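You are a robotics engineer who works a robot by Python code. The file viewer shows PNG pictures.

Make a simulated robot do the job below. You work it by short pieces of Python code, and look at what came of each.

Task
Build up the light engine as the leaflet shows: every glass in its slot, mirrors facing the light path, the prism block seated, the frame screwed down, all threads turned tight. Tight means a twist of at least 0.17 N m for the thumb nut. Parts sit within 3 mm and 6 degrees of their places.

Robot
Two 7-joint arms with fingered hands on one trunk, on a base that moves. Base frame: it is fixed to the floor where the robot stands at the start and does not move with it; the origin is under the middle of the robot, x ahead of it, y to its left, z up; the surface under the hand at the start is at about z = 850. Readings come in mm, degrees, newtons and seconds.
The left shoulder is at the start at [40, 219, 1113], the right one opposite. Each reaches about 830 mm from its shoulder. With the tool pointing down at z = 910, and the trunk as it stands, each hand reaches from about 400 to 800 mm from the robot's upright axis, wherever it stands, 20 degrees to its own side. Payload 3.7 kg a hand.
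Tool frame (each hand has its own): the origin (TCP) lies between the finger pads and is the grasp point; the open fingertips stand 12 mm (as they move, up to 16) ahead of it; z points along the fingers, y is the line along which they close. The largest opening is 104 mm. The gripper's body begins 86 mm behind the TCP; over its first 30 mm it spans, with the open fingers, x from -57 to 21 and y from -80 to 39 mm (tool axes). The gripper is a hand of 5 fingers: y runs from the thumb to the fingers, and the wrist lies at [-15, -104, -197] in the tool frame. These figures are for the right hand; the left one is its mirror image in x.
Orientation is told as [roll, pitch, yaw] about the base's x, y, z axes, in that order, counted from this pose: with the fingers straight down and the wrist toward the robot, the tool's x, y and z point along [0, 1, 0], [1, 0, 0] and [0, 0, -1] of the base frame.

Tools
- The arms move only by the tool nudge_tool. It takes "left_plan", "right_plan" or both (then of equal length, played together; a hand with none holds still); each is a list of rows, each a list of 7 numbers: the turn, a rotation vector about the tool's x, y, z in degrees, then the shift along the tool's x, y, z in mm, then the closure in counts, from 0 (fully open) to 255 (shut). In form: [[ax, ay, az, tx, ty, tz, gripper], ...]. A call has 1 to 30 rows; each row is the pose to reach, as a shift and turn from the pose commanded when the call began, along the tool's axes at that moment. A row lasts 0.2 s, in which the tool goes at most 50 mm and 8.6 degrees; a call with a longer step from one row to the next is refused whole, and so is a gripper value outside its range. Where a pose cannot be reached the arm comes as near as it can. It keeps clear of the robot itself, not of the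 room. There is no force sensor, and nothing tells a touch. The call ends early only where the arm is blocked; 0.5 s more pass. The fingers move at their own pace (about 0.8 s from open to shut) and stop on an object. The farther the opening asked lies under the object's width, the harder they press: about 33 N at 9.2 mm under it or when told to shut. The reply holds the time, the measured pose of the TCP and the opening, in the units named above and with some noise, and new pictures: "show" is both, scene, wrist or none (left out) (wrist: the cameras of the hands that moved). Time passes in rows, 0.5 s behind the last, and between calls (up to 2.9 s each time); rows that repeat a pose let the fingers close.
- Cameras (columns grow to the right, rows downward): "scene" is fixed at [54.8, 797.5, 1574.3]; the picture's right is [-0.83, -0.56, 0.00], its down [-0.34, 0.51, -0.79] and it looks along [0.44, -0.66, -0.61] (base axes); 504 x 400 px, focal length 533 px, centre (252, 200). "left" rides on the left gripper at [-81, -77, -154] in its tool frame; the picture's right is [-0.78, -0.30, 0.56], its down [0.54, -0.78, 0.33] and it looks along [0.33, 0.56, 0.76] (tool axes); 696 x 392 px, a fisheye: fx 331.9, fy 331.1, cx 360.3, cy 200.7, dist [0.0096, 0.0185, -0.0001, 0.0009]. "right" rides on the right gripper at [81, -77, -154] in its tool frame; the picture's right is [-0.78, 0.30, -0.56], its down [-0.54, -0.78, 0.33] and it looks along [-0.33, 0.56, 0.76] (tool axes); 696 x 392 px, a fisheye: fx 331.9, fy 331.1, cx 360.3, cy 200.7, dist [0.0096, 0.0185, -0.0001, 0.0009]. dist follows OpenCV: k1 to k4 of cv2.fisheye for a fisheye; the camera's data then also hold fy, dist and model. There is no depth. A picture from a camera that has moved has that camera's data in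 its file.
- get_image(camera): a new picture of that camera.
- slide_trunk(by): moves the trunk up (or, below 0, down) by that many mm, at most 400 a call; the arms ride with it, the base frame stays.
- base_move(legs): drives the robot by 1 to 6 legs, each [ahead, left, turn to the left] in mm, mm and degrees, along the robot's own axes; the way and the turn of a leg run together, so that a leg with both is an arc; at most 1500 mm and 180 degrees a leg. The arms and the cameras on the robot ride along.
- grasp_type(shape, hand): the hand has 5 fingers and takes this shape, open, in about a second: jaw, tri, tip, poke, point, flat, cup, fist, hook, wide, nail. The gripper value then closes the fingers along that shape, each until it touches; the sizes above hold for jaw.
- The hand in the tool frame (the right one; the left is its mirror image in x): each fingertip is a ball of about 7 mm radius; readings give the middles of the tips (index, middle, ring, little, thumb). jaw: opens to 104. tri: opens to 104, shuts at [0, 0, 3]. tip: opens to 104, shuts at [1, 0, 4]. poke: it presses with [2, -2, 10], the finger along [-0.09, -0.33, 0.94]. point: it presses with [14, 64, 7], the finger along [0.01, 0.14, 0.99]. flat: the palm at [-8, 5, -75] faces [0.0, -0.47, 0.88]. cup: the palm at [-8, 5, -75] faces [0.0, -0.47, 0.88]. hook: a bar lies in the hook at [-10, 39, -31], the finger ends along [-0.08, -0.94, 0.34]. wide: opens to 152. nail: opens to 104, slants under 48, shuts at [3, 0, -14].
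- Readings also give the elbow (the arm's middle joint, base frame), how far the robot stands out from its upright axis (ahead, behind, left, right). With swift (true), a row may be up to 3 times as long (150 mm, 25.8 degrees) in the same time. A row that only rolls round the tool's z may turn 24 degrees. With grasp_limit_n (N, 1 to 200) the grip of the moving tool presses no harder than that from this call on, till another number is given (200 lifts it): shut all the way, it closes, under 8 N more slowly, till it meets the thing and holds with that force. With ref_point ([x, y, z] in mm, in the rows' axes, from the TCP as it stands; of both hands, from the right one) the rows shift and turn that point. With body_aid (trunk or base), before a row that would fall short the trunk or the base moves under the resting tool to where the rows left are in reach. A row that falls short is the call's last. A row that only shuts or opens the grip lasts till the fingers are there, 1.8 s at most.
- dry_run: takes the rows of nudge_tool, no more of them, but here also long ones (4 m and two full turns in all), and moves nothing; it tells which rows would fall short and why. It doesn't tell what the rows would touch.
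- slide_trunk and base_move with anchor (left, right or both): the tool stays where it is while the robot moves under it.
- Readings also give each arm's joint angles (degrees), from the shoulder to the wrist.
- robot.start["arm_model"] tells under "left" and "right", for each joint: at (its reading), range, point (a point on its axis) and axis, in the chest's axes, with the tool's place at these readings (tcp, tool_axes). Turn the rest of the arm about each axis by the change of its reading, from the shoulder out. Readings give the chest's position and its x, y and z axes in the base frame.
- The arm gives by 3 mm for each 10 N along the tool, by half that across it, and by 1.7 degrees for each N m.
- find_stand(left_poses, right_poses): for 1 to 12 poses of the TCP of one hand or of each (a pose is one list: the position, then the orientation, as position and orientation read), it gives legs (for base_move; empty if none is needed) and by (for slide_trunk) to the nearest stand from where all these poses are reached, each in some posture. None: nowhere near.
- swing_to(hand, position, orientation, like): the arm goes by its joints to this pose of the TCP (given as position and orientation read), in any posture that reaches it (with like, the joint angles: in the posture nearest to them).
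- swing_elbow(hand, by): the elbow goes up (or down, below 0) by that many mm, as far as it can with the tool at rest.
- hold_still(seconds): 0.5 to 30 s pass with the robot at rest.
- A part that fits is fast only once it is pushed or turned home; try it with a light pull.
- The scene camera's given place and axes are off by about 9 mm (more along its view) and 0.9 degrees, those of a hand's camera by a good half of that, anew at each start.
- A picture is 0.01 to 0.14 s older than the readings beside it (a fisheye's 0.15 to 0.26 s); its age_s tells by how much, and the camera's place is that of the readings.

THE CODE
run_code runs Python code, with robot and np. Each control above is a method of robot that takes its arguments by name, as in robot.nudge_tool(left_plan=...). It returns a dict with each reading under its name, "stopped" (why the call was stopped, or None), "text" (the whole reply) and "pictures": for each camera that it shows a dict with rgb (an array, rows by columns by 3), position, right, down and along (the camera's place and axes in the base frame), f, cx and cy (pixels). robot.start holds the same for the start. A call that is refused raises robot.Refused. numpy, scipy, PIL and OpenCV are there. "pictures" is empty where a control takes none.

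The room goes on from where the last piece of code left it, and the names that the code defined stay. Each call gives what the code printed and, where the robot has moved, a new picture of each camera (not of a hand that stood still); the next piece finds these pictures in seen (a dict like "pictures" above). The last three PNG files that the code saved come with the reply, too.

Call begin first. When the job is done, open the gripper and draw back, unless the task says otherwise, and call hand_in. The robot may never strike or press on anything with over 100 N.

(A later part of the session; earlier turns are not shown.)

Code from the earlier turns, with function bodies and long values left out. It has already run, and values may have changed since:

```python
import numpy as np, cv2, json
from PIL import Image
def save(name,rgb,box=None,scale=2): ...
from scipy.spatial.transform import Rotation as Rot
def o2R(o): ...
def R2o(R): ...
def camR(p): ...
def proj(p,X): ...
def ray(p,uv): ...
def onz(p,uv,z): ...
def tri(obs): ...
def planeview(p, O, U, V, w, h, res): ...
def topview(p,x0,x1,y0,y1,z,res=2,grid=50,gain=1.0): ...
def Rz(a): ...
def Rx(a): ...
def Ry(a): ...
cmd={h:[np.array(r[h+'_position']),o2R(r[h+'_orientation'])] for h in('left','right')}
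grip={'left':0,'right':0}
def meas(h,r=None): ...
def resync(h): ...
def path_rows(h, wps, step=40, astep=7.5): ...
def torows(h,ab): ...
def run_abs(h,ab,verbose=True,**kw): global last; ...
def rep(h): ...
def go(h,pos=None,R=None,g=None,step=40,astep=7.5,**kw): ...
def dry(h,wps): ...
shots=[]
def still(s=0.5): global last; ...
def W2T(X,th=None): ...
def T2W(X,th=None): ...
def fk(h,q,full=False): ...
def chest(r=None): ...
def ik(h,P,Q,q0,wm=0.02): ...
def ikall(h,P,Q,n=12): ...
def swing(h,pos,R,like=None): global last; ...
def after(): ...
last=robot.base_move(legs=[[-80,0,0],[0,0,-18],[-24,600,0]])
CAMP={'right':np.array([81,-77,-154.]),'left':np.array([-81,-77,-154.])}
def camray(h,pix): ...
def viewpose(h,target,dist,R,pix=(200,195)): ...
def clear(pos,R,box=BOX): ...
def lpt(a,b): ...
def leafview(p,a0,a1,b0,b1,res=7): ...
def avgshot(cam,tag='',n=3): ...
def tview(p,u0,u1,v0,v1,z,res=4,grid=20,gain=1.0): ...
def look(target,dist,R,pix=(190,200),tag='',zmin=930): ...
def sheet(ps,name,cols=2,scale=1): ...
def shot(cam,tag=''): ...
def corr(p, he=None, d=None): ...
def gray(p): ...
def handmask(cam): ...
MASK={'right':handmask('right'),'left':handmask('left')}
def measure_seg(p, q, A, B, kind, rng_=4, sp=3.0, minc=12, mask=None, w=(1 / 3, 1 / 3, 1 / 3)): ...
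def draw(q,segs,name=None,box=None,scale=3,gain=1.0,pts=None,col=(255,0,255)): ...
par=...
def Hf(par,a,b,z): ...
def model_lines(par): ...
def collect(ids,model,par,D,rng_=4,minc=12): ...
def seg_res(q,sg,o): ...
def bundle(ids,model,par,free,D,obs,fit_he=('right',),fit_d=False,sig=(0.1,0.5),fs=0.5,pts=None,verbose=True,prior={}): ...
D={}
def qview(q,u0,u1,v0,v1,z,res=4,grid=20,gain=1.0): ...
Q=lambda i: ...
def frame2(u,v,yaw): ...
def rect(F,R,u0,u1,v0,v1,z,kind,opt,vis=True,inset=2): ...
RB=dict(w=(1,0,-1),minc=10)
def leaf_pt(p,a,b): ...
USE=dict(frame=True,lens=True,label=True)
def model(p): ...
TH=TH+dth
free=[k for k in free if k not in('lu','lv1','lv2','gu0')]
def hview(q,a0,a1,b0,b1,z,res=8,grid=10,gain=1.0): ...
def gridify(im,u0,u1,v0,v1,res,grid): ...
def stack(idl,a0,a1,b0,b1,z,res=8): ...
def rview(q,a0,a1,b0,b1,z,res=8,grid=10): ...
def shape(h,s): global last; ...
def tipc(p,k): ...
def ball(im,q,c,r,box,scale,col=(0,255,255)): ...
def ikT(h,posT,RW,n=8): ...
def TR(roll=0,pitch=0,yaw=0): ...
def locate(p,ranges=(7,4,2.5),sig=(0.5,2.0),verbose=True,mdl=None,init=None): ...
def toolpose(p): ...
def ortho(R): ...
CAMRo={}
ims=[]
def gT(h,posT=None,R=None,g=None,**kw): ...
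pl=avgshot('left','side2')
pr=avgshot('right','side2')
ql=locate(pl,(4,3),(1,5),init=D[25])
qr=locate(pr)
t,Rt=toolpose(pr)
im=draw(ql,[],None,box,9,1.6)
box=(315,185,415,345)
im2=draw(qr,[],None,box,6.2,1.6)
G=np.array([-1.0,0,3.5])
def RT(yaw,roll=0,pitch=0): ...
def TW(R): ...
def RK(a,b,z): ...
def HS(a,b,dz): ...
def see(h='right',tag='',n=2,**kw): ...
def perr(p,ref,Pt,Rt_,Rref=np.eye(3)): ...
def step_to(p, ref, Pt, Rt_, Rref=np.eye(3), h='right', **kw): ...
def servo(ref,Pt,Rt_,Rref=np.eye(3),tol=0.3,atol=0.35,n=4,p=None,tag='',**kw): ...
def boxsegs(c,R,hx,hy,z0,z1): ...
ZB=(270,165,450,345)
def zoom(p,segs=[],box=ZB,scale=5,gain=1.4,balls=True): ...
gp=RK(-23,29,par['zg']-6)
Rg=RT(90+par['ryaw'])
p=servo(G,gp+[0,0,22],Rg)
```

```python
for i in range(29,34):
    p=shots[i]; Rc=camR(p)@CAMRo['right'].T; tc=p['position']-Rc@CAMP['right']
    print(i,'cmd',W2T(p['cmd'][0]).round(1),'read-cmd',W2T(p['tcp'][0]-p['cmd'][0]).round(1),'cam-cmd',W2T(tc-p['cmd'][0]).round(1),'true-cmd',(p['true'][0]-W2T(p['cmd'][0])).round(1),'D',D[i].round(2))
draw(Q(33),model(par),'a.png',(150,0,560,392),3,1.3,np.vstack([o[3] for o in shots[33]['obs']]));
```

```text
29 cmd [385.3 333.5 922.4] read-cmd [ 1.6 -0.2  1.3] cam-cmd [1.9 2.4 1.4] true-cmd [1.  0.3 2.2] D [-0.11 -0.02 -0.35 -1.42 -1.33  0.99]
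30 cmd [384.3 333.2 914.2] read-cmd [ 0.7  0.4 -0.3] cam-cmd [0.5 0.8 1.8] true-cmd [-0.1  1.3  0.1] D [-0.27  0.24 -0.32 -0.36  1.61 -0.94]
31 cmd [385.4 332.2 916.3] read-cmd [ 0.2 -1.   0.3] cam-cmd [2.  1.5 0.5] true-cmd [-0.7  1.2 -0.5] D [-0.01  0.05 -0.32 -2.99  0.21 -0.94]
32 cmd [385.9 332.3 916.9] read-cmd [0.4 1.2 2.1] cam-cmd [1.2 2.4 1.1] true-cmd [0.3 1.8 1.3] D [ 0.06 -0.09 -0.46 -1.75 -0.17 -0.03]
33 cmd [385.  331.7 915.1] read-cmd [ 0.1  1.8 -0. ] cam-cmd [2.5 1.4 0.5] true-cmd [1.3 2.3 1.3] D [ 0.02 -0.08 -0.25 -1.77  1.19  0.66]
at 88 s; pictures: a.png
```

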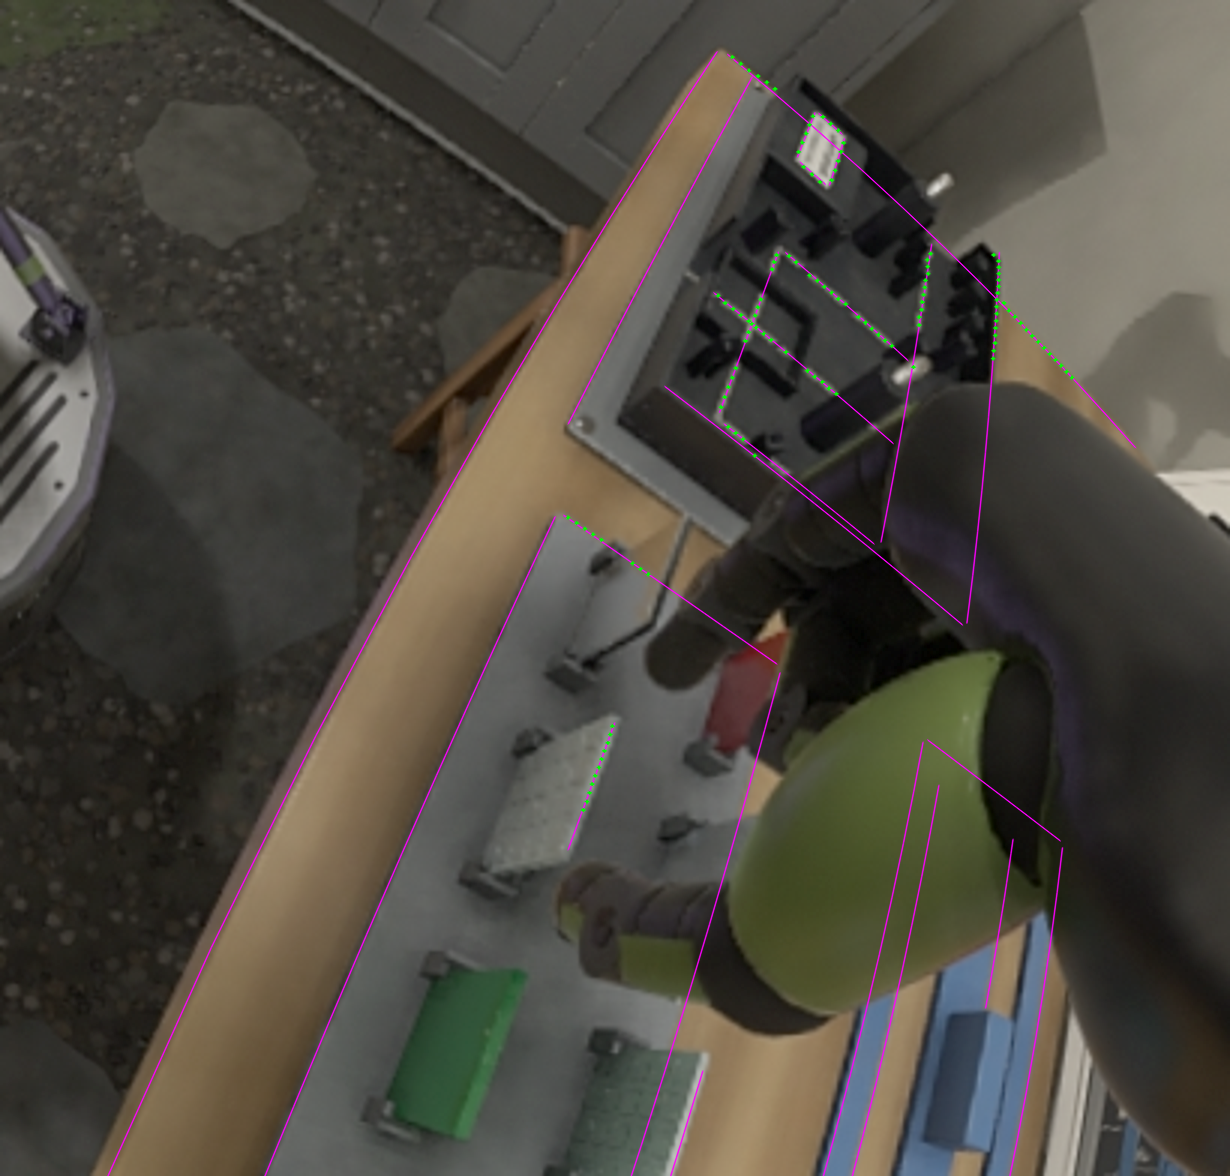

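```python
TIPPOLY=np.array([[360,215],[372,193],[398,165],[418,146],[448,129],[470,121],[500,123],[550,168],[640,228],[696,234],[696,392],[530,392],[500,345],[492,315],[440,342],[410,353],[385,342],[343,335],[328,300],[338,278],[382,282],[392,252],[366,238]],np.int32)
def mkmask(poly):
    m=np.ones((392,696),np.uint8); cv2.fillPoly(m,[poly],0); m[:5]=0;m[-5:]=0;m[:,:5]=0;m[:,-5:]=0
    yy,xx=np.mgrid[:392,:696]; m[np.hypot(xx-360,yy-200)>375]=0; return m
JAWPOLY=np.array([[365,170],[410,135],[470,118],[520,130],[696,230],[696,392],[305,392],[310,340],[375,300],[385,265],[420,225],[380,200]],np.int32)
MJAW=mkmask(JAWPOLY); MTIP=mkmask(TIPPOLY); MASK['right']=MTIP
for p in shots[:25]:
    if p['cam']=='right': p['mask']=MJAW
_ms=measure_seg
def measure_seg(p,q,A,B,kind,rng_=4,**kw):
    if 'mask' in p: kw['mask']=p['mask']
    return _ms(p,q,A,B,kind,rng_,**kw)
par.update(tth=25.,wu0=-30.,wv0b=-77.5,pv0=-89.5,pu1=118.,pv1=165.,rhub=42.,rhvb=114.2,pu0b=-42.,tub=0.,gu0=0.)
RACK={'mir1':(-23,87),'arr1':(-23,29),'green':(-23,-29),'teal':(-23,-87),'red':(23,87),'mir2':(23,29),'arr2':(23,-29),'mir3':(23,-87)}
inrack=set(RACK)
COLW={'green':(-.5,1,-.5),'red':(1,-.5,-.5),'teal':(-1,.5,.5)}
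def flipvis(segs):
    return [(A,B,k,dict(o,vis=-np.array(o['vis']))) for A,B,k,o in segs]
def model(p):
    F,R=frame2(p['hu'],p['hv'],p['hyaw']); M=[s+(dict(minc=22),) for s in model_lines(p)]
    pl_=rect(F,R,p['pu0'],p['pu1'],p['pv0'],p['pv1'],p['zp'],'down',RB); M+=pl_[2:3]
    M+=flipvis(rect(F,R,p['pu0b'],p['pu1'],p['pv0'],p['pv1'],p['zt'],'down',RB))[0:3]
    if USE['label']: M+=rect(F,R,p['lab_u0'],p['lab_u1'],p['lab_v0'],p['lab_v1'],p['zl'],'up',dict(minc=40),False)
    w=rect(F,R,p['wu0'],p['wu1'],p['wv0'],p['wv1'],p['zw'],'down',dict(minc=25)); M+=w[:2]
    z=p['zp']; o=dict(minc=20)
    M+=[(F(100,p['wv0b'],z),F(-28,p['wv0b'],z),'down',dict(vis=[0,-1,0],**o)),(F(p['wu0'],-75,z),F(p['wu0'],-20,z),'down',dict(vis=[-1,0,0],**o)),(F(p['wu0'],20,z),F(p['wu0'],150,z),'down',dict(vis=[-1,0,0],**o))]
    T,RT_=frame2(p['tu'],p['tv'],p['tyaw'])
    M+=[(T(0,-1100,p['zt']),T(0,-5,p['zt']),'up',dict(vis=[1,0,0],**RB)),(T(5,0,p['zt']),T(330,0,p['zt']),'up',dict(vis=[0,-1,0],**RB))]
    M+=[(T(p['tub'],-1100,p['zt']),T(p['tub'],-5,p['zt']),'up',dict(vis=[-1,0,0],w=(0,1,-.8),minc=6))]
    F,R=frame2(p['ru'],p['rv'],p['ryaw'])
    M+=rect(F,R,-p['rhu'],p['rhu'],-p['rhv'],p['rhv'],p['zr'],'down',RB)
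    M+=flipvis(rect(F,R,-p['rhub'],p['rhub'],-p['rhvb'],p['rhvb'],p['zt'],'down',RB))
    for k in('arr1','arr2'):
        a,b=RACK[k]
        if k in inrack: M.append((F(a,b+15,p['zg']),F(a,b-15,p['zg']),'ridge',dict(minc=15)))
    for k in COLW:
        a,b=RACK[k]
        if k in inrack:
            M+=rect(F,R,a-1.5,a+1.5,b-17,b+17,p['zg'],'up',dict(w=COLW[k],minc=12),True,1)[0::2]
    if USE['frame']:
        F,R=frame2(p['fu'],p['fv'],p['fyaw'])
        M+=rect(F,R,-p['fhu'],p['fhu'],-p['fhv'],p['fhv'],p['zfr'],'down',dict(w=(1,0,-1),minc=25))
        z=p['zfr']; o=dict(w=(1,0,-1),minc=25)
        M+=[(F(-p['fiu'],95,z),F(-p['fiu'],-95,z),'down',dict(vis=[-1,0,0],**o)),(F(p['fbu'],95,z),F(p['fbu'],30,z),'down',dict(vis=[-1,0,0],**o)),(F(p['fbu'],-30,z),F(p['fbu'],-95,z),'down',dict(vis=[-1,0,0],**o))]
    return M
ids=[2,8,9,10,11,12,13,14,15,16,26,28,29,30,31,32,33]
free=[k for k in free if k not in('gu',)]+[k for k in['wu0','wv0b','pv0','pu1','rhub','rhvb','pu0b','tub'] if k not in free]
pri={k:(par[k],5) for k in free}
for rg,fs in((4,.8),(2.5,.4)):
    obs=collect(ids,model,par,D,rg); sd=bundle(ids,model,par,free,D,obs,fit_d=True,sig=(0.25,1.0),fs=fs,verbose=rg<3,prior=pri)
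M=model(par)
for j in range(len(M)):
    r=[seg_res(Q(o[0]),M[j],o) for o in obs if o[1]==j]
    if r: print(j,sum(map(len,r)),np.round([np.median(a) for a in r if len(a)>5],1))
draw(Q(33),model(par),'a.png',(150,0,560,392),3,1.3,np.vstack([o[3] for o in obs if o[0]==33]));
```

```text
med|r| {2: (0.09, 603), 8: (0.15, 746), 9: (0.1, 688), 10: (0.09, 542), 11: (0.14, 658), 12: (0.13, 595), 13: (0.11, 718), 14: (0.1, 672), 15: (0.09, 760), 16: (0.09, 792), 26: (0.11, 673), 28: (0.1, 485), 29: (0.1, 523), 30: (0.1, 520), 31: (0.1, 516), 32: (0.1, 510), 33: (0.11, 517)}
{'hu': (401.61, 0.43), 'hv': (537.8, 0.37), 'hyaw': (-0.0, 0.11), 'zf': (858.57, 1.17), 'zt': (851.24, 1.18), 'tu': (340.02, 0.67), 'tv': (713.93, 0.43), 'tyaw': (0.05, 0.11), 'zp': (854.73, 1.18), 'pu0': (-41.73, 0.04), 'zl': (872.73, 1.18), 'lab_u0': (-13.12, 0.05), 'lab_u1': (5.15, 0.05), 'lab_v0': (92.68, 0.08), 'lab_v1': (142.75, 0.12), 'zw': (879.28, 1.18), 'wu1': (103.01, 0.08), 'wv0': (-77.36, 0.07), 'ru': (409.65, 0.43), 'rv': (305.3, 0.38), 'ryaw': (-0.0, 0.11), 'zr': (855.45, 1.18), 'rhu': (41.93, 0.05), 'rhv': (114.11, 0.09), 'fu': (559.66, 2.52), 'fv': (322.85, 0.47), 'fyaw': (-0.97, 0.12), 'zfr': (854.11, 1.19), 'fhu': (43.88, 2.5), 'fhv': (107.96, 0.11), 'fiu': (32.34, 2.5), 'fbu': (11.97, 2.5), 'zg': (896.22, 1.18), 'wu0': (-29.8, 0.04), 'wv0b': (-77.93, 0.07), 'pv0': (-89.85, 0.06), 'pu1': (119.15, 4.98), 'rhub': (41.8, 0.04), 'rhvb': (114.27, 0.1), 'pu0b': (-41.75, 0.04), 'tub': (-0.71, 0.05)}
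HE right [-0.26 -0.42  0.27 -2.06  3.16  3.69] [0.09 0.07 0.1  0.7  0.63 0.91]
 D 2 [ 0.05  0.05 -0.19  1.44  0.76 -0.51]
 D 8 [-0.04 -0.19 -0.29  0.04  0.66 -1.19]
 D 9 [-0.11 -0.09 -0.05  1.54  0.97  0.08]
 D 10 [-0.09 -0.   -0.02 -0.5  -0.01 -0.36]
 D 11 [ 0.06  0.15 -0.04  1.42  1.18 -0.02]
 D 12 [-0.26  0.26  0.24  0.8  -0.42 -0.18]
 D 13 [ 0.15  0.1   1.33 -2.56 -0.78  0.78]
 D 14 [-0.16  0.02  0.16 -0.44  0.7   1.05]
 D 15 [ 0.14  0.04 -0.02  0.66 -1.64  0.01]
 D 16 [ 0.12 -0.06 -0.08  0.19 -0.62  0.53]
 D 26 [-0.12 -0.19 -0.14  0.19  0.06 -0.83]
 D 28 [-0.15 -0.11 -0.1  -0.15  0.07 -0.81]
 D 29 [-0.01 -0.02 -0.16  0.01 -1.64  0.81]
 D 30 [-0.24  0.19 -0.14  0.55  0.96 -0.27]
 D 31 [ 0.08 -0.01 -0.11 -1.73 -0.17 -1.08]
 D 32 [ 0.12 -0.11 -0.28 -0.55 -0.56  0.17]
 D 33 [-0.   -0.1  -0.08 -0.95  0.39  1.82]
0 656 [ 0.1  0.2  0.  -0.1 -0.2 -0.1  0.1  0.1 -0.   0.1  0.   0.1  0.2  0.1
  0.1  0.1]
1 305 [ 0.1  0.2  0.  -0.1 -0.1 -0.   0.1 -0.1  0.2 -0.   0.  -0.2 -0.1 -0.1
 -0. ]
2 386 [ 0.1  0.1 -0.   0.  -0.1 -0.1  0.   0.1  0.   0.   0.   0.1  0.   0.1
  0.1  0. ]
3 298 [ 0.1 -0.1 -0.2  0.1  0.  -0.2 -0.   0.2  0.2  0.2 -0.1  0.   0.3  0.2]
4 419 [-0.1  0.2  0.   0.1 -0.1 -0.1 -0.1  0.1 -0.1  0.1  0.1 -0.1 -0.1 -0.1
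 -0.1 -0.2]
5 318 [-0.   0.   0.  -0.1]
7 352 [ 0.1  0.2 -0.2 -0.1 -0.2 -0.2 -0.1 -0.3 -0.2 -0.1]
8 767 [ 0.  -0.  -0.1 -0.2  0.2  0.   0.1  0.   0.   0.   0.1  0. ]
9 159 [ 0.1  0.  -0.1 -0.1 -0.1  0.   0.1  0. ]
10 60 [ 0.1  0.1 -0.2 -0.2  0.1]
11 159 [-0.2 -0.1 -0.   0.2  0.2  0.1 -0.1  0.1]
12 51 [-0.2 -0.1 -0.2]
13 694 [ 0.4 -0.2 -0.   0.1  0.2  0.2  0.  -0.1  1.5 -0.1 -0.1  0.5  0.5  0.4
  0.5  0.5]
14 205 [-0.8  0.1  0.2 -0.8 -2.6]
15 258 [-0.  -0.1  0.   0.  -0.1 -0.   0.1 -0.  -0.   0. ]
16 209 [ 0.1 -0.2 -1.2 -0.1  0.   0.2 -0.  -0.1  0.1  0.1  0.1  0.1  0.1]
17 393 [ 0.  -0.1 -0.  -0.1 -0.1  0.  -0.   0.1  0.1  0.1  0.1  0.1]
18 416 [ 0.4  0.2 -0.1 -0.2 -0.   0.2]
19 611 [-0.1 -0.   0.   0.   0.  -0.1  0.  -0.1  0.1  0.  -0.2 -0.1 -0.1 -0.2
 -0.2]
20 975 [ 0.1  0.1  0.1  0.2 -0.   0.  -0.  -0.   0.  -0.  -0. ]
21 308 [-0.   0.6  0.  -0.1  0.   1.4 -0.1  0.1]
22 103 [-0.2 -0.1  0.1  0.2]
23 106 [ 0.2 -0.1]
24 147 [ 0.2 -0.2 -0.   0.1  0.1 -0.1  0.1 -0.   0. ]
27 606 [ 0.1  0.  -0.  -0.   0.  -0.  -0.  -0.1]
28 116 [-0.1  0.1  0.1 -0.1 -0.1]
29 110 [ 0.  -0.2  0.1 -0.2  0.2  0.2  0.3  0.2  0.1]
30 110 [ 0.1  0.2  0.  -0.  -0.  -0.   0.1 -0.  -0. ]
31 122 [-0.  -0.1 -0.1 -0.2 -0.1 -0.  -0.2]
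32 16 [-0.]
33 62 [ 0.3 -0.3  0.2 -0.   0.  -0.1]
34 6 [-0.3]
35 28 [0.1 0. ]
36 18 [-0.]
37 316 [-0.   0.1 -0.   0.  -0.  -0.1 -0.   0.1  0.  -0.  -0.  -0. ]
38 50 [-0.2 -0.1  0.2]
40 63 [ 0.2 -0.1  0.  -0.1]
41 367 [-0.   0.  -0.2 -0.   0.1  0.  -0.  -0.   0.   0.  -0.  -0. ]
42 122 [-0.   0.1 -0.1  0.1  0.1  0.  -0.1]
43 51 [-0.  -0.1 -0.1]
at 88 s; pictures: a.png
```

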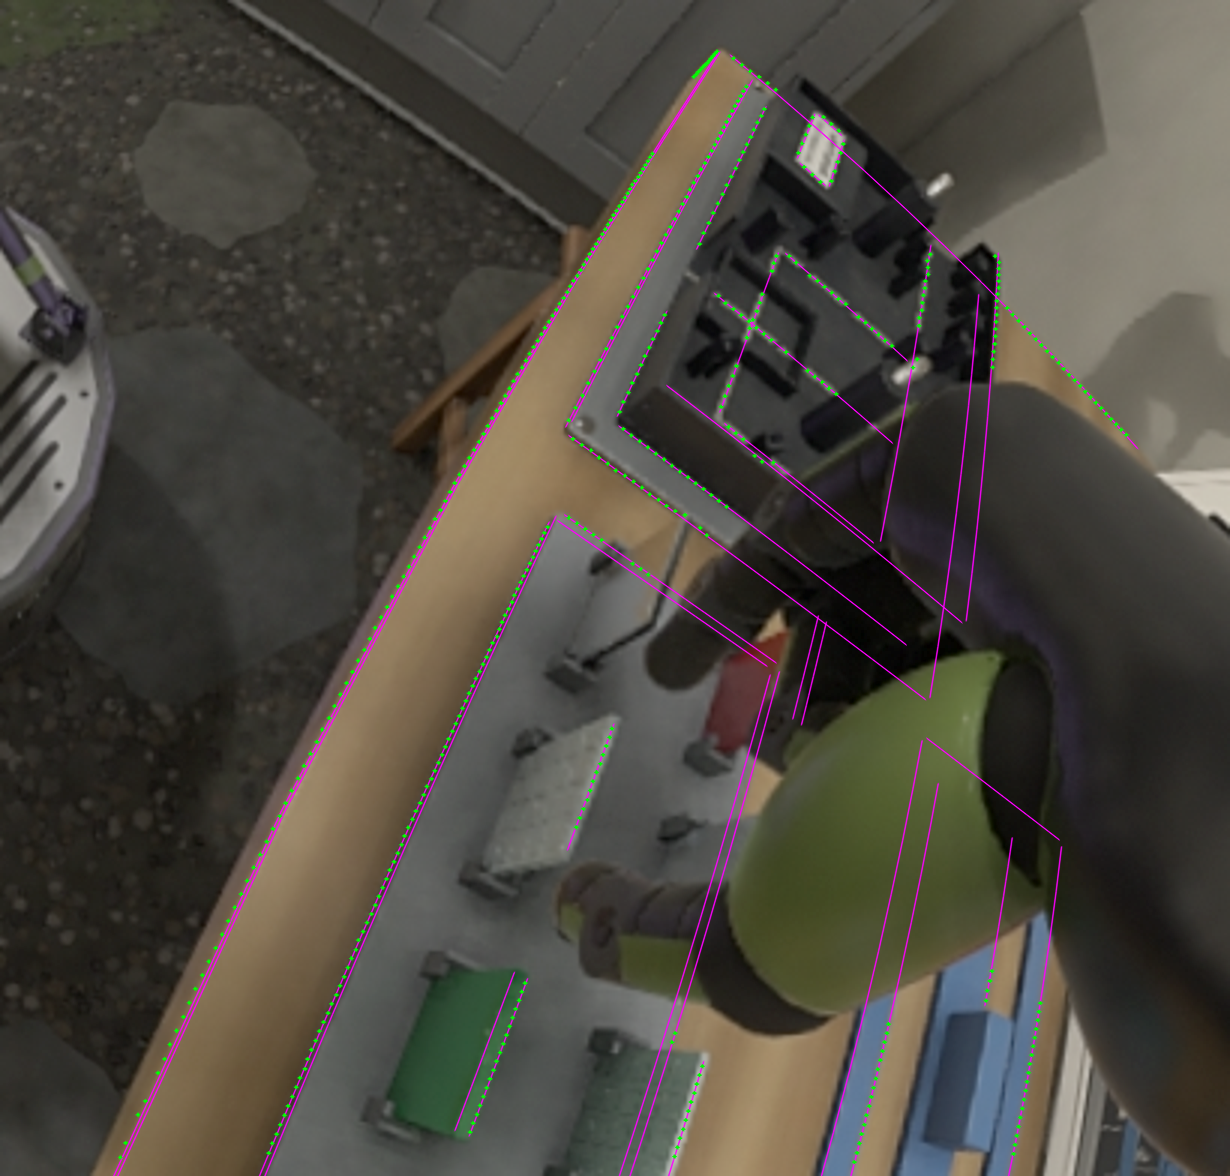

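```python
for i in ids:
    p=shots[i]; p['true']=toolpose(p)
    if 'cmd' in p:
        print(i,'cmd',W2T(p['cmd'][0]).round(1),'true-cmd',(p['true'][0]-W2T(p['cmd'][0])).round(2),'rot',np.degrees(Rot.from_matrix(p['true'][1]@(Rz(TH).T@p['cmd'][1]).T).as_rotvec()).round(2),'true-read',(p['true'][0]-W2T(p['tcp'][0])).round(1))
```

```text
8 cmd [383.7 487.9 968.1] true-cmd [0.96 2.52 1.52] rot [ 0.09 -0.14 -0.35] true-read [1.5 3.5 1.2]
9 cmd [463.8 479.9 948.4] true-cmd [1.46 1.68 1.64] rot [ 0.01 -0.22 -0.08] true-read [1.2 4.1 1.7]
10 cmd [512.7 541.2 951.8] true-cmd [-0.27  1.51  1.59] rot [-0.03  0.32 -0.23] true-read [0.3 2.2 1. ]
11 cmd [533.7 516.2 951.8] true-cmd [2.24 2.72 0.96] rot [-0.03  0.43 -0.18] true-read [2.1 1.4 0.7]
12 cmd [410.7 455.  972. ] true-cmd [0.97 3.34 1.25] rot [-0.18  0.07  0.33] true-read [ 1.8  3.  -0.4]
13 cmd [359.2 454.5 967.9] true-cmd [1.32 3.6  1.09] rot [ 0.09 -0.04  1.24] true-read [3.5 2.2 1.2]
14 cmd [361.6 224.7 954.1] true-cmd [0.22 0.78 1.38] rot [ 0.11 -0.02  0.06] true-read [1.5 3.1 0.5]
15 cmd [444.7 224.9 951.8] true-cmd [ 1.71 -0.58  0.29] rot [ 0.1  -0.09  0.09] true-read [0.8 0.2 1.1]
16 cmd [506.  285.9 951.8] true-cmd [2.24 1.24 2.45] rot [ 0.18  0.11 -0.13] true-read [2.2 1.9 1.3]
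26 cmd [430. 500. 985.] true-cmd [2.31 2.26 0.79] rot [-0.21 -0.09 -0.26] true-read [1.5 2.6 0.9]
28 cmd [430. 560. 960.] true-cmd [2.32 1.74 0.28] rot [-0.11 -0.34 -0.28] true-read [1.5 1.7 1.5]
29 cmd [385.3 333.5 922.4] true-cmd [2.16 0.54 2.19] rot [-0.12 -0.03 -0.35] true-read [0.6 0.7 0.9]
30 cmd [384.3 333.2 914.2] true-cmd [0.72 0.96 0.88] rot [-0.32  0.07 -0.38] true-read [0.1 0.5 1.2]
31 cmd [385.4 332.2 916.3] true-cmd [ 0.48  1.37 -0.42] rot [-0.11  0.04 -0.41] true-read [ 0.3  2.4 -0.7]
32 cmd [385.9 332.3 916.9] true-cmd [1.33 1.77 1.59] rot [ 0.01 -0.    0.04] true-read [ 1.   0.6 -0.5]
33 cmd [385.  331.7 915.1] true-cmd [1.93 1.64 2.43] rot [0.14 0.03 0.14] true-read [ 1.8 -0.2  2.5]
at 88 s; pictures: none, as the robot has not moved
```

```python
def tc(tag,n=1):
    p=see(n=n,verbose=False,ranges=(5,2.5)); t,R=p['true']; Rc=camR(p)@CAMRo['right'].T; tcam=p['position']-Rc@CAMP['right']
    print(tag,p['id'],last['time'],'true-cmd',(t-W2T(p['cmd'][0])).round(2),'rot',np.degrees(Rot.from_matrix(R@(Rz(TH).T@p['cmd'][1]).T).as_rotvec()).round(2),'read',W2T(p['tcp'][0]-p['cmd'][0]).round(1),'cam',W2T(tcam-p['cmd'][0]).round(1)); return p
for k in range(3): still(0.7); tc('rest')
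for k in range(4): go('right',verbose=False); tc('null')
for k in range(4): go('right',cmd['right'][0]+T2W([0.3,0,0]),verbose=False); tc('+.3u')
```

```text
rest 34 88.8 true-cmd [1.82 1.24 1.32] rot [ 0.13 -0.01  0.05] read [ 0.3  1.8 -0. ] cam [2.7 1.3 0.5]
rest 35 89.5 true-cmd [1.83 1.21 1.42] rot [0.13 0.   0.05] read [ 0.3  1.8 -0. ] cam [2.7 1.3 0.6]
rest 36 90.2 true-cmd [1.82 1.27 1.34] rot [ 0.13 -0.    0.05] read [ 0.3  1.8 -0. ] cam [2.7 1.3 0.5]
null 37 90.5 true-cmd [1.83 1.26 1.37] rot [ 0.13 -0.    0.05] read [ 0.3  1.8 -0. ] cam [2.7 1.3 0.5]
null 38 90.8 true-cmd [1.83 1.22 1.37] rot [ 0.14 -0.    0.05] read [ 0.3  1.8 -0. ] cam [2.7 1.3 0.6]
null 39 91.1 true-cmd [1.81 1.24 1.39] rot [ 0.13 -0.    0.05] read [ 0.3  1.8 -0. ] cam [2.7 1.3 0.5]
null 40 91.4 true-cmd [1.84 1.27 1.35] rot [ 0.14 -0.01  0.05] read [ 0.3  1.8 -0. ] cam [2.7 1.3 0.6]
+.3u 41 91.7 true-cmd [1.52 1.27 1.36] rot [ 0.13 -0.    0.05] read [ 0.   1.8 -0. ] cam [2.4 1.3 0.6]
+.3u 42 92.0 true-cmd [1.2  1.22 1.42] rot [ 0.13 -0.01  0.04] read [-0.3  1.8 -0. ] cam [2.1 1.3 0.6]
+.3u 43 92.3 true-cmd [0.93 1.23 1.34] rot [ 0.14 -0.01  0.05] read [-0.6  1.8 -0. ] cam [1.8 1.3 0.6]
+.3u 44 92.8 true-cmd [0.62 1.26 1.36] rot [0.13 0.   0.05] read [0.8 0.  0.5] cam [0.4 0.9 1.3]
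at 93 s; pictures: scene
```

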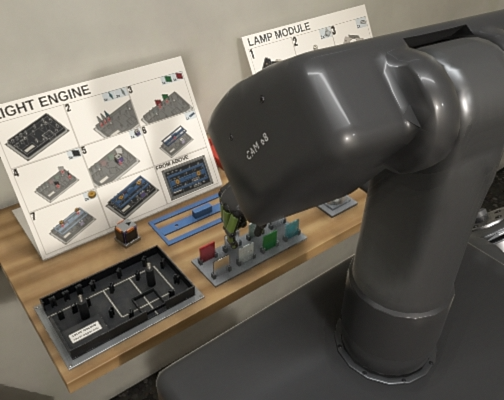

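```python
still(0.7); p0=tc('rest')
def trial(d,rows=1,hold=0):
    p0=shots[-1]; pos=cmd['right'][0]+T2W(d); R=cmd['right'][1]
    ab=[(cmd['right'][0]+(pos-cmd['right'][0])*(k+1)/rows,R,grip['right']) for k in range(rows)]+[(pos,R,grip['right'])]*hold
    t0=last['time']; run_abs('right',ab,verbose=False); dt=last['time']-t0
    p1=see(n=1,verbose=False,ranges=(5,2.5)); still(0.6); p2=see(n=1,verbose=False,ranges=(5,2.5))
    print(d,'dt',round(dt,2),'moved',(p1['true'][0]-p0['true'][0]).round(2),'later',(p2['true'][0]-p0['true'][0]).round(2),'true-cmd',(p2['true'][0]-W2T(pos)).round(2),'rot',np.degrees(Rot.from_matrix(p2['true'][1]@p0['true'][1].T).as_rotvec()).round(2),'chest',last['chest position'])
for d in([.6,0,0],[.6,0,0],[-.6,0,0],[-.6,0,0],[0,0,1],[0,0,1],[0,0,1],[0,0,3],[0,0,3],[0,0,-3],[0,0,-3],[0,0,-3]): trial(d)
```

```text
rest 45 93.5 true-cmd [1.13 0.81 1.43] rot [0.14 0.   0.05] read [0.8 0.1 0.5] cam [0.5 1.  1.4]
[0.6, 0, 0] dt 0.5 moved [-0.01  0.04 -0.04] later [ 0.5  -0.34  0.02] true-cmd [1.03 0.47 1.45] rot [ 0.02  0.   -0.  ] chest [81.7, 566.5, 1203.8]
[0.6, 0, 0] dt 0.3 moved [-0.01  0.02 -0.05] later [-0.04 -0.03 -0.08] true-cmd [0.39 0.44 1.38] rot [-0.   -0.01 -0.  ] chest [81.7, 566.5, 1203.8]
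[-0.6, 0, 0] dt 0.3 moved [ 0.03 -0.03  0.  ] later [ 0.01 -0.07  0.04] true-cmd [1.   0.37 1.41] rot [-0.    0.01  0.  ] chest [81.7, 566.5, 1203.8]
[-0.6, 0, 0] dt 0.4 moved [-0.01  0.    0.01] later [-0.65  0.49  0.03] true-cmd [0.96 0.86 1.44] rot [-0.01  0.   -0.  ] chest [81.7, 566.5, 1203.8]
[0, 0, 1] dt 0.3 moved [-0.01  0.01 -0.01] later [-0.25  0.2   0.97] true-cmd [0.7  1.06 1.41] rot [ 0.   -0.02  0.  ] chest [81.7, 566.5, 1203.8]
[0, 0, 1] dt 0.7 moved [ 0.48 -0.45  1.08] later [ 0.21 -0.08  1.22] true-cmd [0.91 0.99 1.63] rot [-0.01  0.02 -0.  ] chest [81.7, 566.5, 1203.8]
[0, 0, 1] dt 0.5 moved [-0.05 -0.2  -0.07] later [-0.31 -0.02  0.9 ] true-cmd [0.6  0.97 1.54] rot [ 0.   -0.01 -0.01] chest [81.7, 566.5, 1203.8]
[0, 0, 3] dt 0.7 moved [-0.16  0.11  2.15] later [0.08 0.03 2.79] true-cmd [0.68 1.   1.32] rot [0.   0.01 0.  ] chest [81.7, 566.5, 1203.8]
[0, 0, 3] dt 0.4 moved [ 0.28 -0.61  0.61] later [ 0.46 -0.49  2.89] true-cmd [1.14 0.51 1.21] rot [-0.02  0.01 -0.01] chest [81.7, 566.5, 1203.8]
[0, 0, -3] dt 0.5 moved [-0.22  0.02 -0.74] later [-0.33  0.15 -3.07] true-cmd [0.81 0.66 1.14] rot [0.02 0.   0.01] chest [81.7, 566.5, 1203.8]
[0, 0, -3] dt 0.5 moved [-0.16  0.14 -0.71] later [ 0.31  1.1  -3.03] true-cmd [1.12 1.77 1.11] rot [ 0.   -0.    0.01] chest [81.7, 566.5, 1203.8]
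[0, 0, -3] dt 0.5 moved [-0.25  0.1  -1.51] later [-0.37  0.23 -3.08] true-cmd [0.76 1.99 1.03] rot [-0.01  0.   -0.01] chest [81.7, 566.5, 1203.8]
at 106 s; pictures: scene
```

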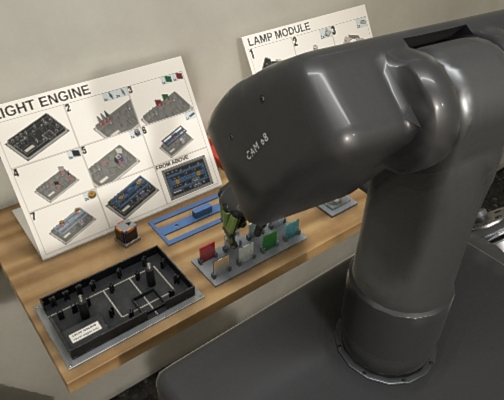

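```python
def see(h='right',tag='',n=2,wait=0.7,**kw):
    if wait: still(wait)
    p=avgshot(h,tag,n)
    prev=[s for s in shots[:-1] if s['cam']==h and s['id'] in D]
    kw.setdefault('ranges',(6,3.5,2.5))
    locate(p,init=D[prev[-1]['id']]*(0.3 if h=='right' else 1),sig=(0.5,2.0) if h=='right' else (1,10),**kw); p['true']=toolpose(p); return p
for i in(25,27): locate(shots[i],(4,2.5),(1,10))
ims=[]
for il,ir in((25,26),(27,28)):
    ql=Q(il); t,Rt=toolpose(shots[ir]); pr=shots[ir]
    c=proj(ql,t); box=(int(c[0])-45,int(c[1])-45,int(c[0])+45,int(c[1])+40); im=draw(ql,[],None,box,7,1.6)
    ball(im,ql,t+Rt@np.array(pr['tips'][0]),6.5,box,7); ball(im,ql,t+Rt@np.array(pr['tips'][4]),7.5,box,7,(255,255,0)); ims.append(im)
for ir in(26,21,22,shots[-1]['id']):
    pr=shots[ir]
    if ir not in D: D[ir]=np.zeros(6)
    t,Rt=toolpose(pr); qr=Q(ir); box=(315,190,415,345); im=draw(qr,[],None,box,4.5,1.6)
    ball(im,qr,t+Rt@np.array(pr['tips'][0]),6.5,box,4.5); ball(im,qr,t+Rt@np.array(pr['tips'][4]),7.5,box,4.5,(255,255,0)); ims.append(im); print(pr['tips'][0],pr['tips'][4])
sheet(ims[:2],'a.png',2); sheet(ims[2:],'b.png',4)
```

```text
loc 25 D [ 1.    0.14 -0.41 11.87 -5.43 -0.17] sd [0.03 0.07 0.01 0.22 0.24 0.26] n 473 med 0.18 inl 0.89
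loc 27 D [ 0.99  0.14 -0.4  10.6  -6.36  0.33] sd [0.03 0.07 0.01 0.22 0.25 0.27] n 477 med 0.17 inl 0.89
[0.5, 29.1, 3.9] [-0.3, -29.3, 2.7]
[-0.3, 28.8, 4.4] [0.4, -29.9, 2.9]
[-0.3, 23.9, 4.0] [-0.7, -25.1, 3.0]
[-0.1, 26.3, 3.3] [-0.5, -26.3, 3.0]
at 106 s; pictures: a.png, b.png
```

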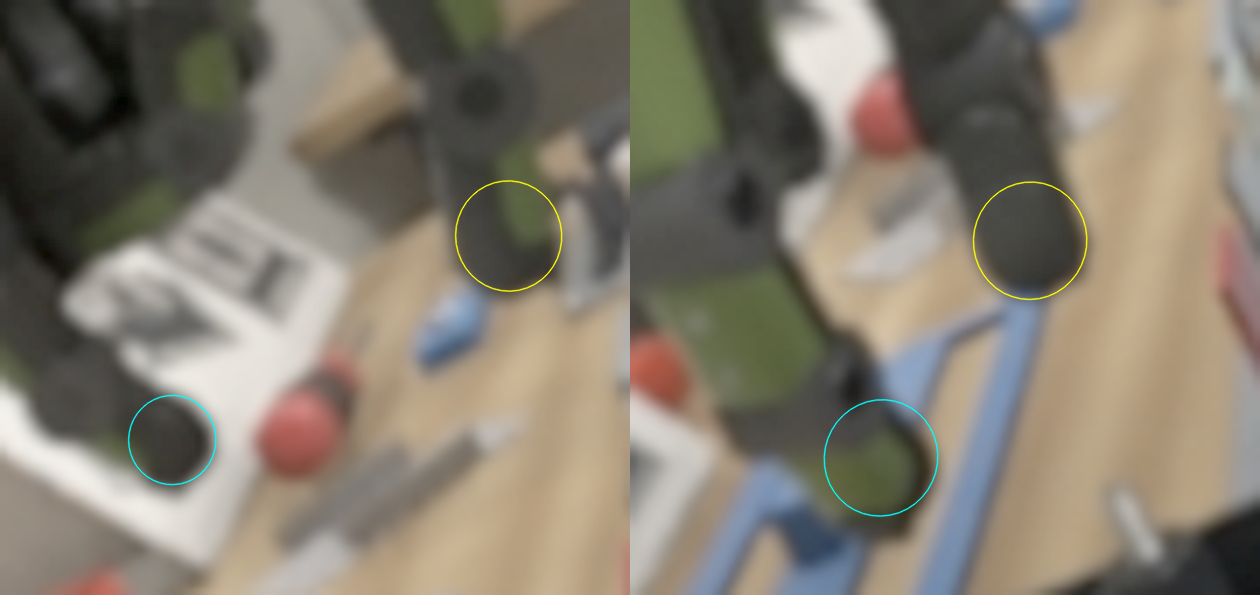

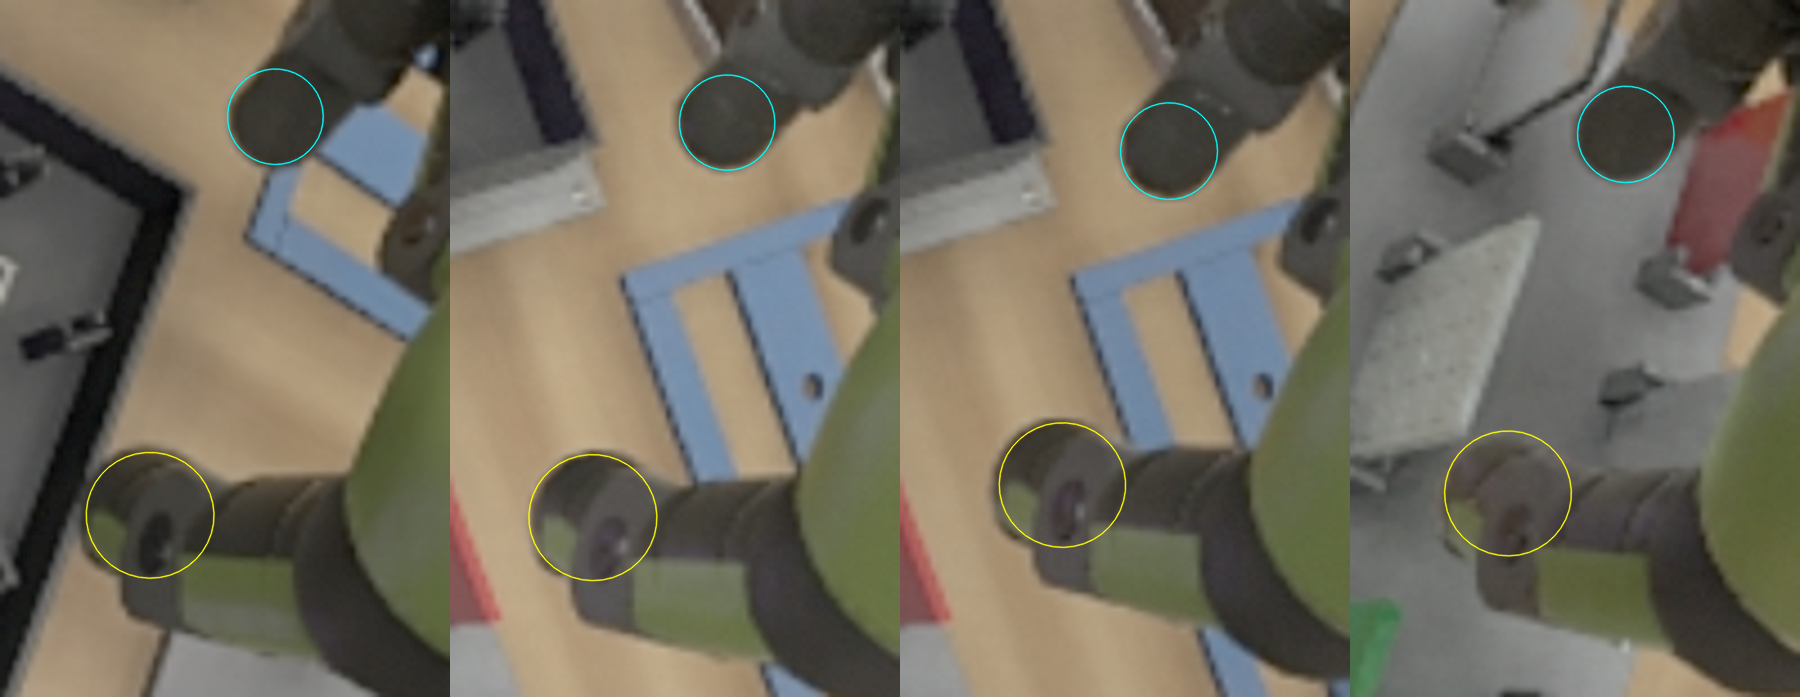

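```python
G=np.array([-0.4,0,3.3])
def zoom(p,segs=[],box=ZB,scale=5,gain=1.4,balls=True):
    q=Q(p['id']); im=draw(q,segs,None,box,scale,gain); t,R=p['true']
    if balls and p['cam']=='right':
        for k,r in((0,6.5),(4,7.5)): ball(im,q,t+R@np.array(p['tips'][k]),r,box,scale)
    return im
def descend(p,ref,P,R,dzs,Rref=np.eye(3),step=6,lim=1.5,**kw):
    for dz in dzs:
        r=step_to(p,ref,P+[0,0,dz],R,Rref,step=step,**kw)
        p=see(verbose=False); e,a=perr(p,ref,P+[0,0,dz],R,Rref); print('  dz',dz,'shot',p['id'],'e',e.round(2),'a',a.round(2),'n',sum(len(o[2]) for o in p['obs']))
        if r['stopped'] or np.abs(e).max()>lim: print('  HALT'); return p,False
    return p,True
gp=RK(-23,29,par['zg']-5); Rg=RT(90+par['ryaw'])
p=see(); p,ok=descend(p,G,gp,Rg,[16,11,5,0])
Image.fromarray(zoom(p,boxsegs(RK(-23,29,par['zg']),Rz(par['ryaw']),1.5,17,0,-40))).save('a.png')
```

```text
loc 70 D [ 0.06 -0.05 -0.09 -0.02 -0.92  0.29] sd [0.03 0.03 0.01 0.12 0.22 0.16] n 518 med 0.11 inl 0.97
  dz 16 shot 71 e [-0.41 -1.2  -0.84] a [-0.22  0.31 -0.34] n 520
  dz 11 shot 72 e [0.53 0.37 1.11] a [-0.14 -0.34  0.17] n 512
  dz 5 shot 73 e [ 0.42  0.14 -1.2 ] a [0.12 0.12 0.15] n 509
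  dz 0 shot 74 e [-0.52 -0.49  0.84] a [0.12 0.1  0.16] n 498
at 112 s; pictures: scene, right, a.png
```

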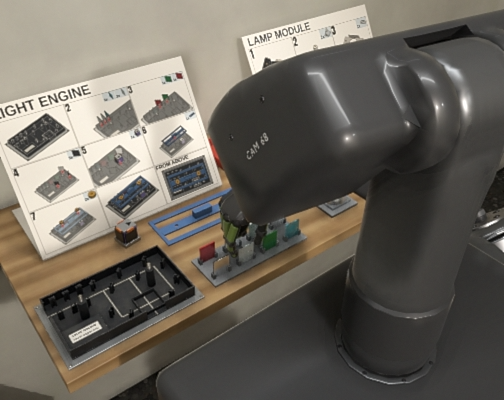

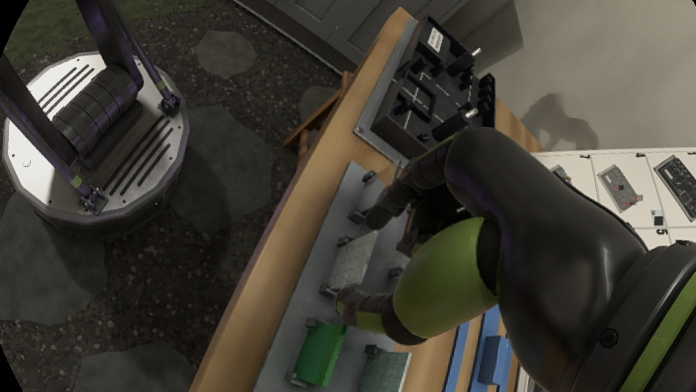

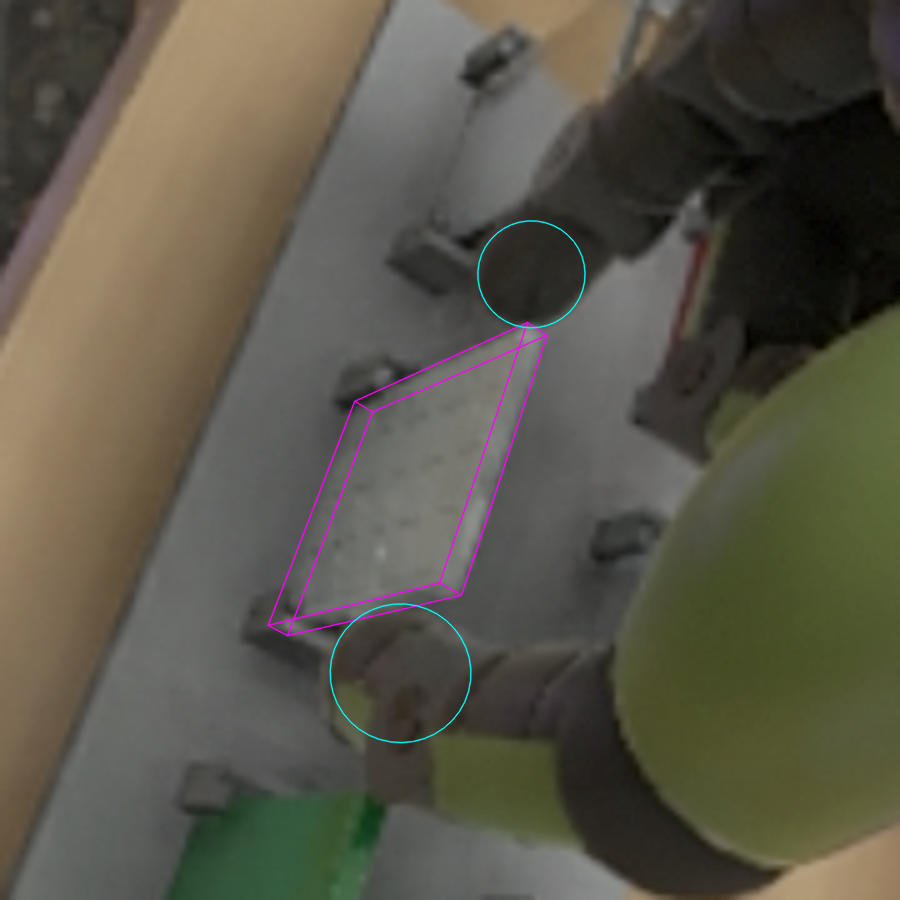

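```python
def shift(d,h='right',step=3,**kw): return go(h,cmd[h][0]+T2W(d),step=step,verbose=False,**kw)
def trim(p,ref,P,R,Rref=np.eye(3),tol=(.3,.3,.5),n=3):
    for k in range(n):
        e,a=perr(p,ref,P,R,Rref)
        if (np.abs(e)<tol).all(): break
        shift(-e); p=see(verbose=False); e,a=perr(p,ref,P,R,Rref); print('  trim shot',p['id'],'e',e.round(2),'a',a.round(2))
    return p
gp=RK(-23,29,par['zg']-6)
p=trim(p,G,gp,Rg); pb=p
go('right',g=255,grasp_limit_n=5); p=see(); print(last['right_opening'],last['right_fingertips'],perr(p,G,gp,Rg))
gs=boxsegs(RK(-23,29,par['zg']),Rz(par['ryaw']),1.5,17,0,-40)
sheet([zoom(pb,gs),zoom(p,gs)],'a.png')
```

```text
trim shot 75 e [ 0.21  0.02 -0.27] a [0.13 0.11 0.16]
right t 114.6 pos [471.8 192.6 892.7] ori [0.1, -0.2, 71.7] open 30.7 err [ 0.2 -0.6  0.2] [0.1 0.1 0.3]
loc 76 D [ 0.08 -0.1  -0.05  0.55 -1.41 -0.55] sd [0.03 0.04 0.01 0.11 0.22 0.14] n 494 med 0.1 inl 0.98
29.9 [[0.2, 20.8, 4.9], [-9.6, -2.8, -57.5], [-25.1, -6.1, -63.7], [-35.4, -7.1, -68.9], [-0.1, -24.1, 2.8]] (array([ 0.22031999,  0.00136718, -0.25768531]), array([0.12968913, 0.11289062, 0.16375062]))
at 115 s; pictures: scene, right, a.png
```

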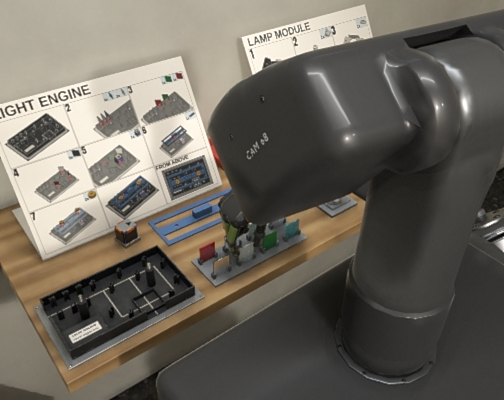

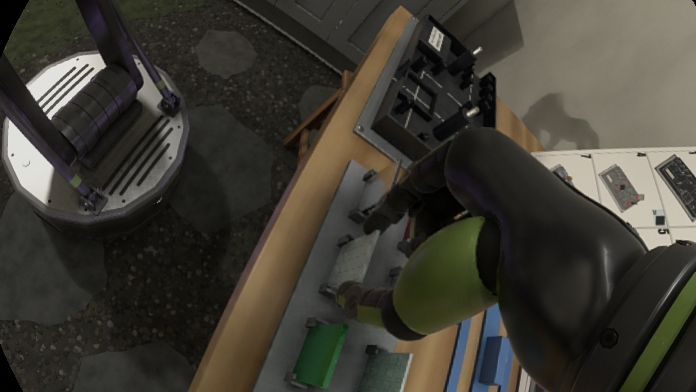

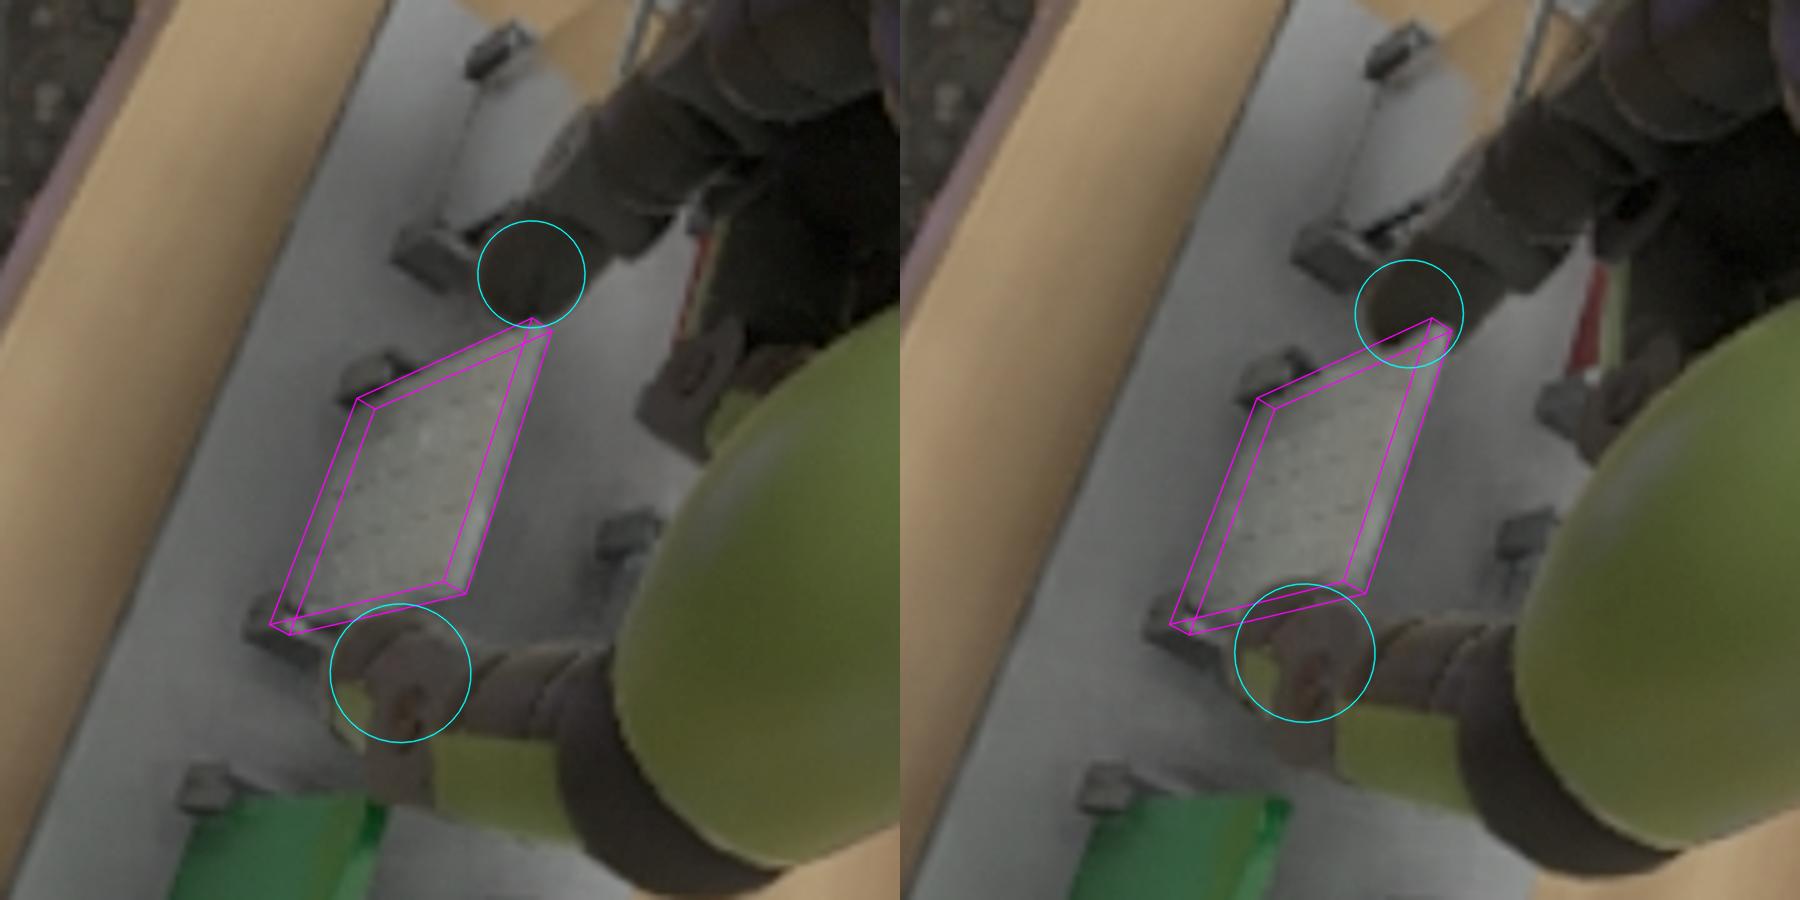

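```python
GH=40.0
def inhand(p,topc,Rgl):
    t,R=p['true']; return R.T@(topc-t),R.T@Rgl      # top centre and axes (x normal,y width,z up) in the tool frame
def gsegs(p,ih):
    t,R=p['true']; return boxsegs(t+R@ih[0],R@ih[1],1.5,17,0,-GH)
ih=inhand(p,RK(-23,29,par['zg']),Rz(par['ryaw'])); print(ih[0].round(2))
inrack.discard('arr1')
for k in range(5): shift([0,0,3])
p1=see(); print(last['right_opening'],last['right_fingertips'],perr(p1,G,gp,Rg))
shift([0,0,45],step=10); p2=see(); print(last['right_opening'],last['right_fingertips'])
sheet([zoom(p1,gsegs(p1,ih),balls=False),zoom(p2,gsegs(p2,ih),balls=False)],'a.png')
```

```text
[-0.17  0.01 -2.96]
loc 77 D [ 0.06 -0.13 -0.16  0.21 -2.14  0.1 ] sd [0.03 0.04 0.01 0.12 0.22 0.16] n 502 med 0.1 inl 0.97
31.1 [[0.2, 20.8, 4.9], [-9.6, -2.8, -57.5], [-25.0, -5.3, -63.6], [-36.7, -6.2, -70.2], [-1.2, -23.6, 2.3]] (array([ 0.37239587, -0.13647028, 14.42582254]), array([0.13693031, 0.09539946, 0.16156195]))
loc 78 D [ 0.05  0.06 -0.18  0.21 -0.78 -0.46] sd [0.04 0.05 0.02 0.18 0.25 0.24] n 492 med 0.1 inl 0.95
30.9 [[0.2, 20.8, 4.9], [-9.6, -2.8, -57.5], [-25.0, -5.3, -63.6], [-36.7, -6.2, -70.2], [-0.3, -24.1, 3.3]]
at 121 s; pictures: scene, right, a.png
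```

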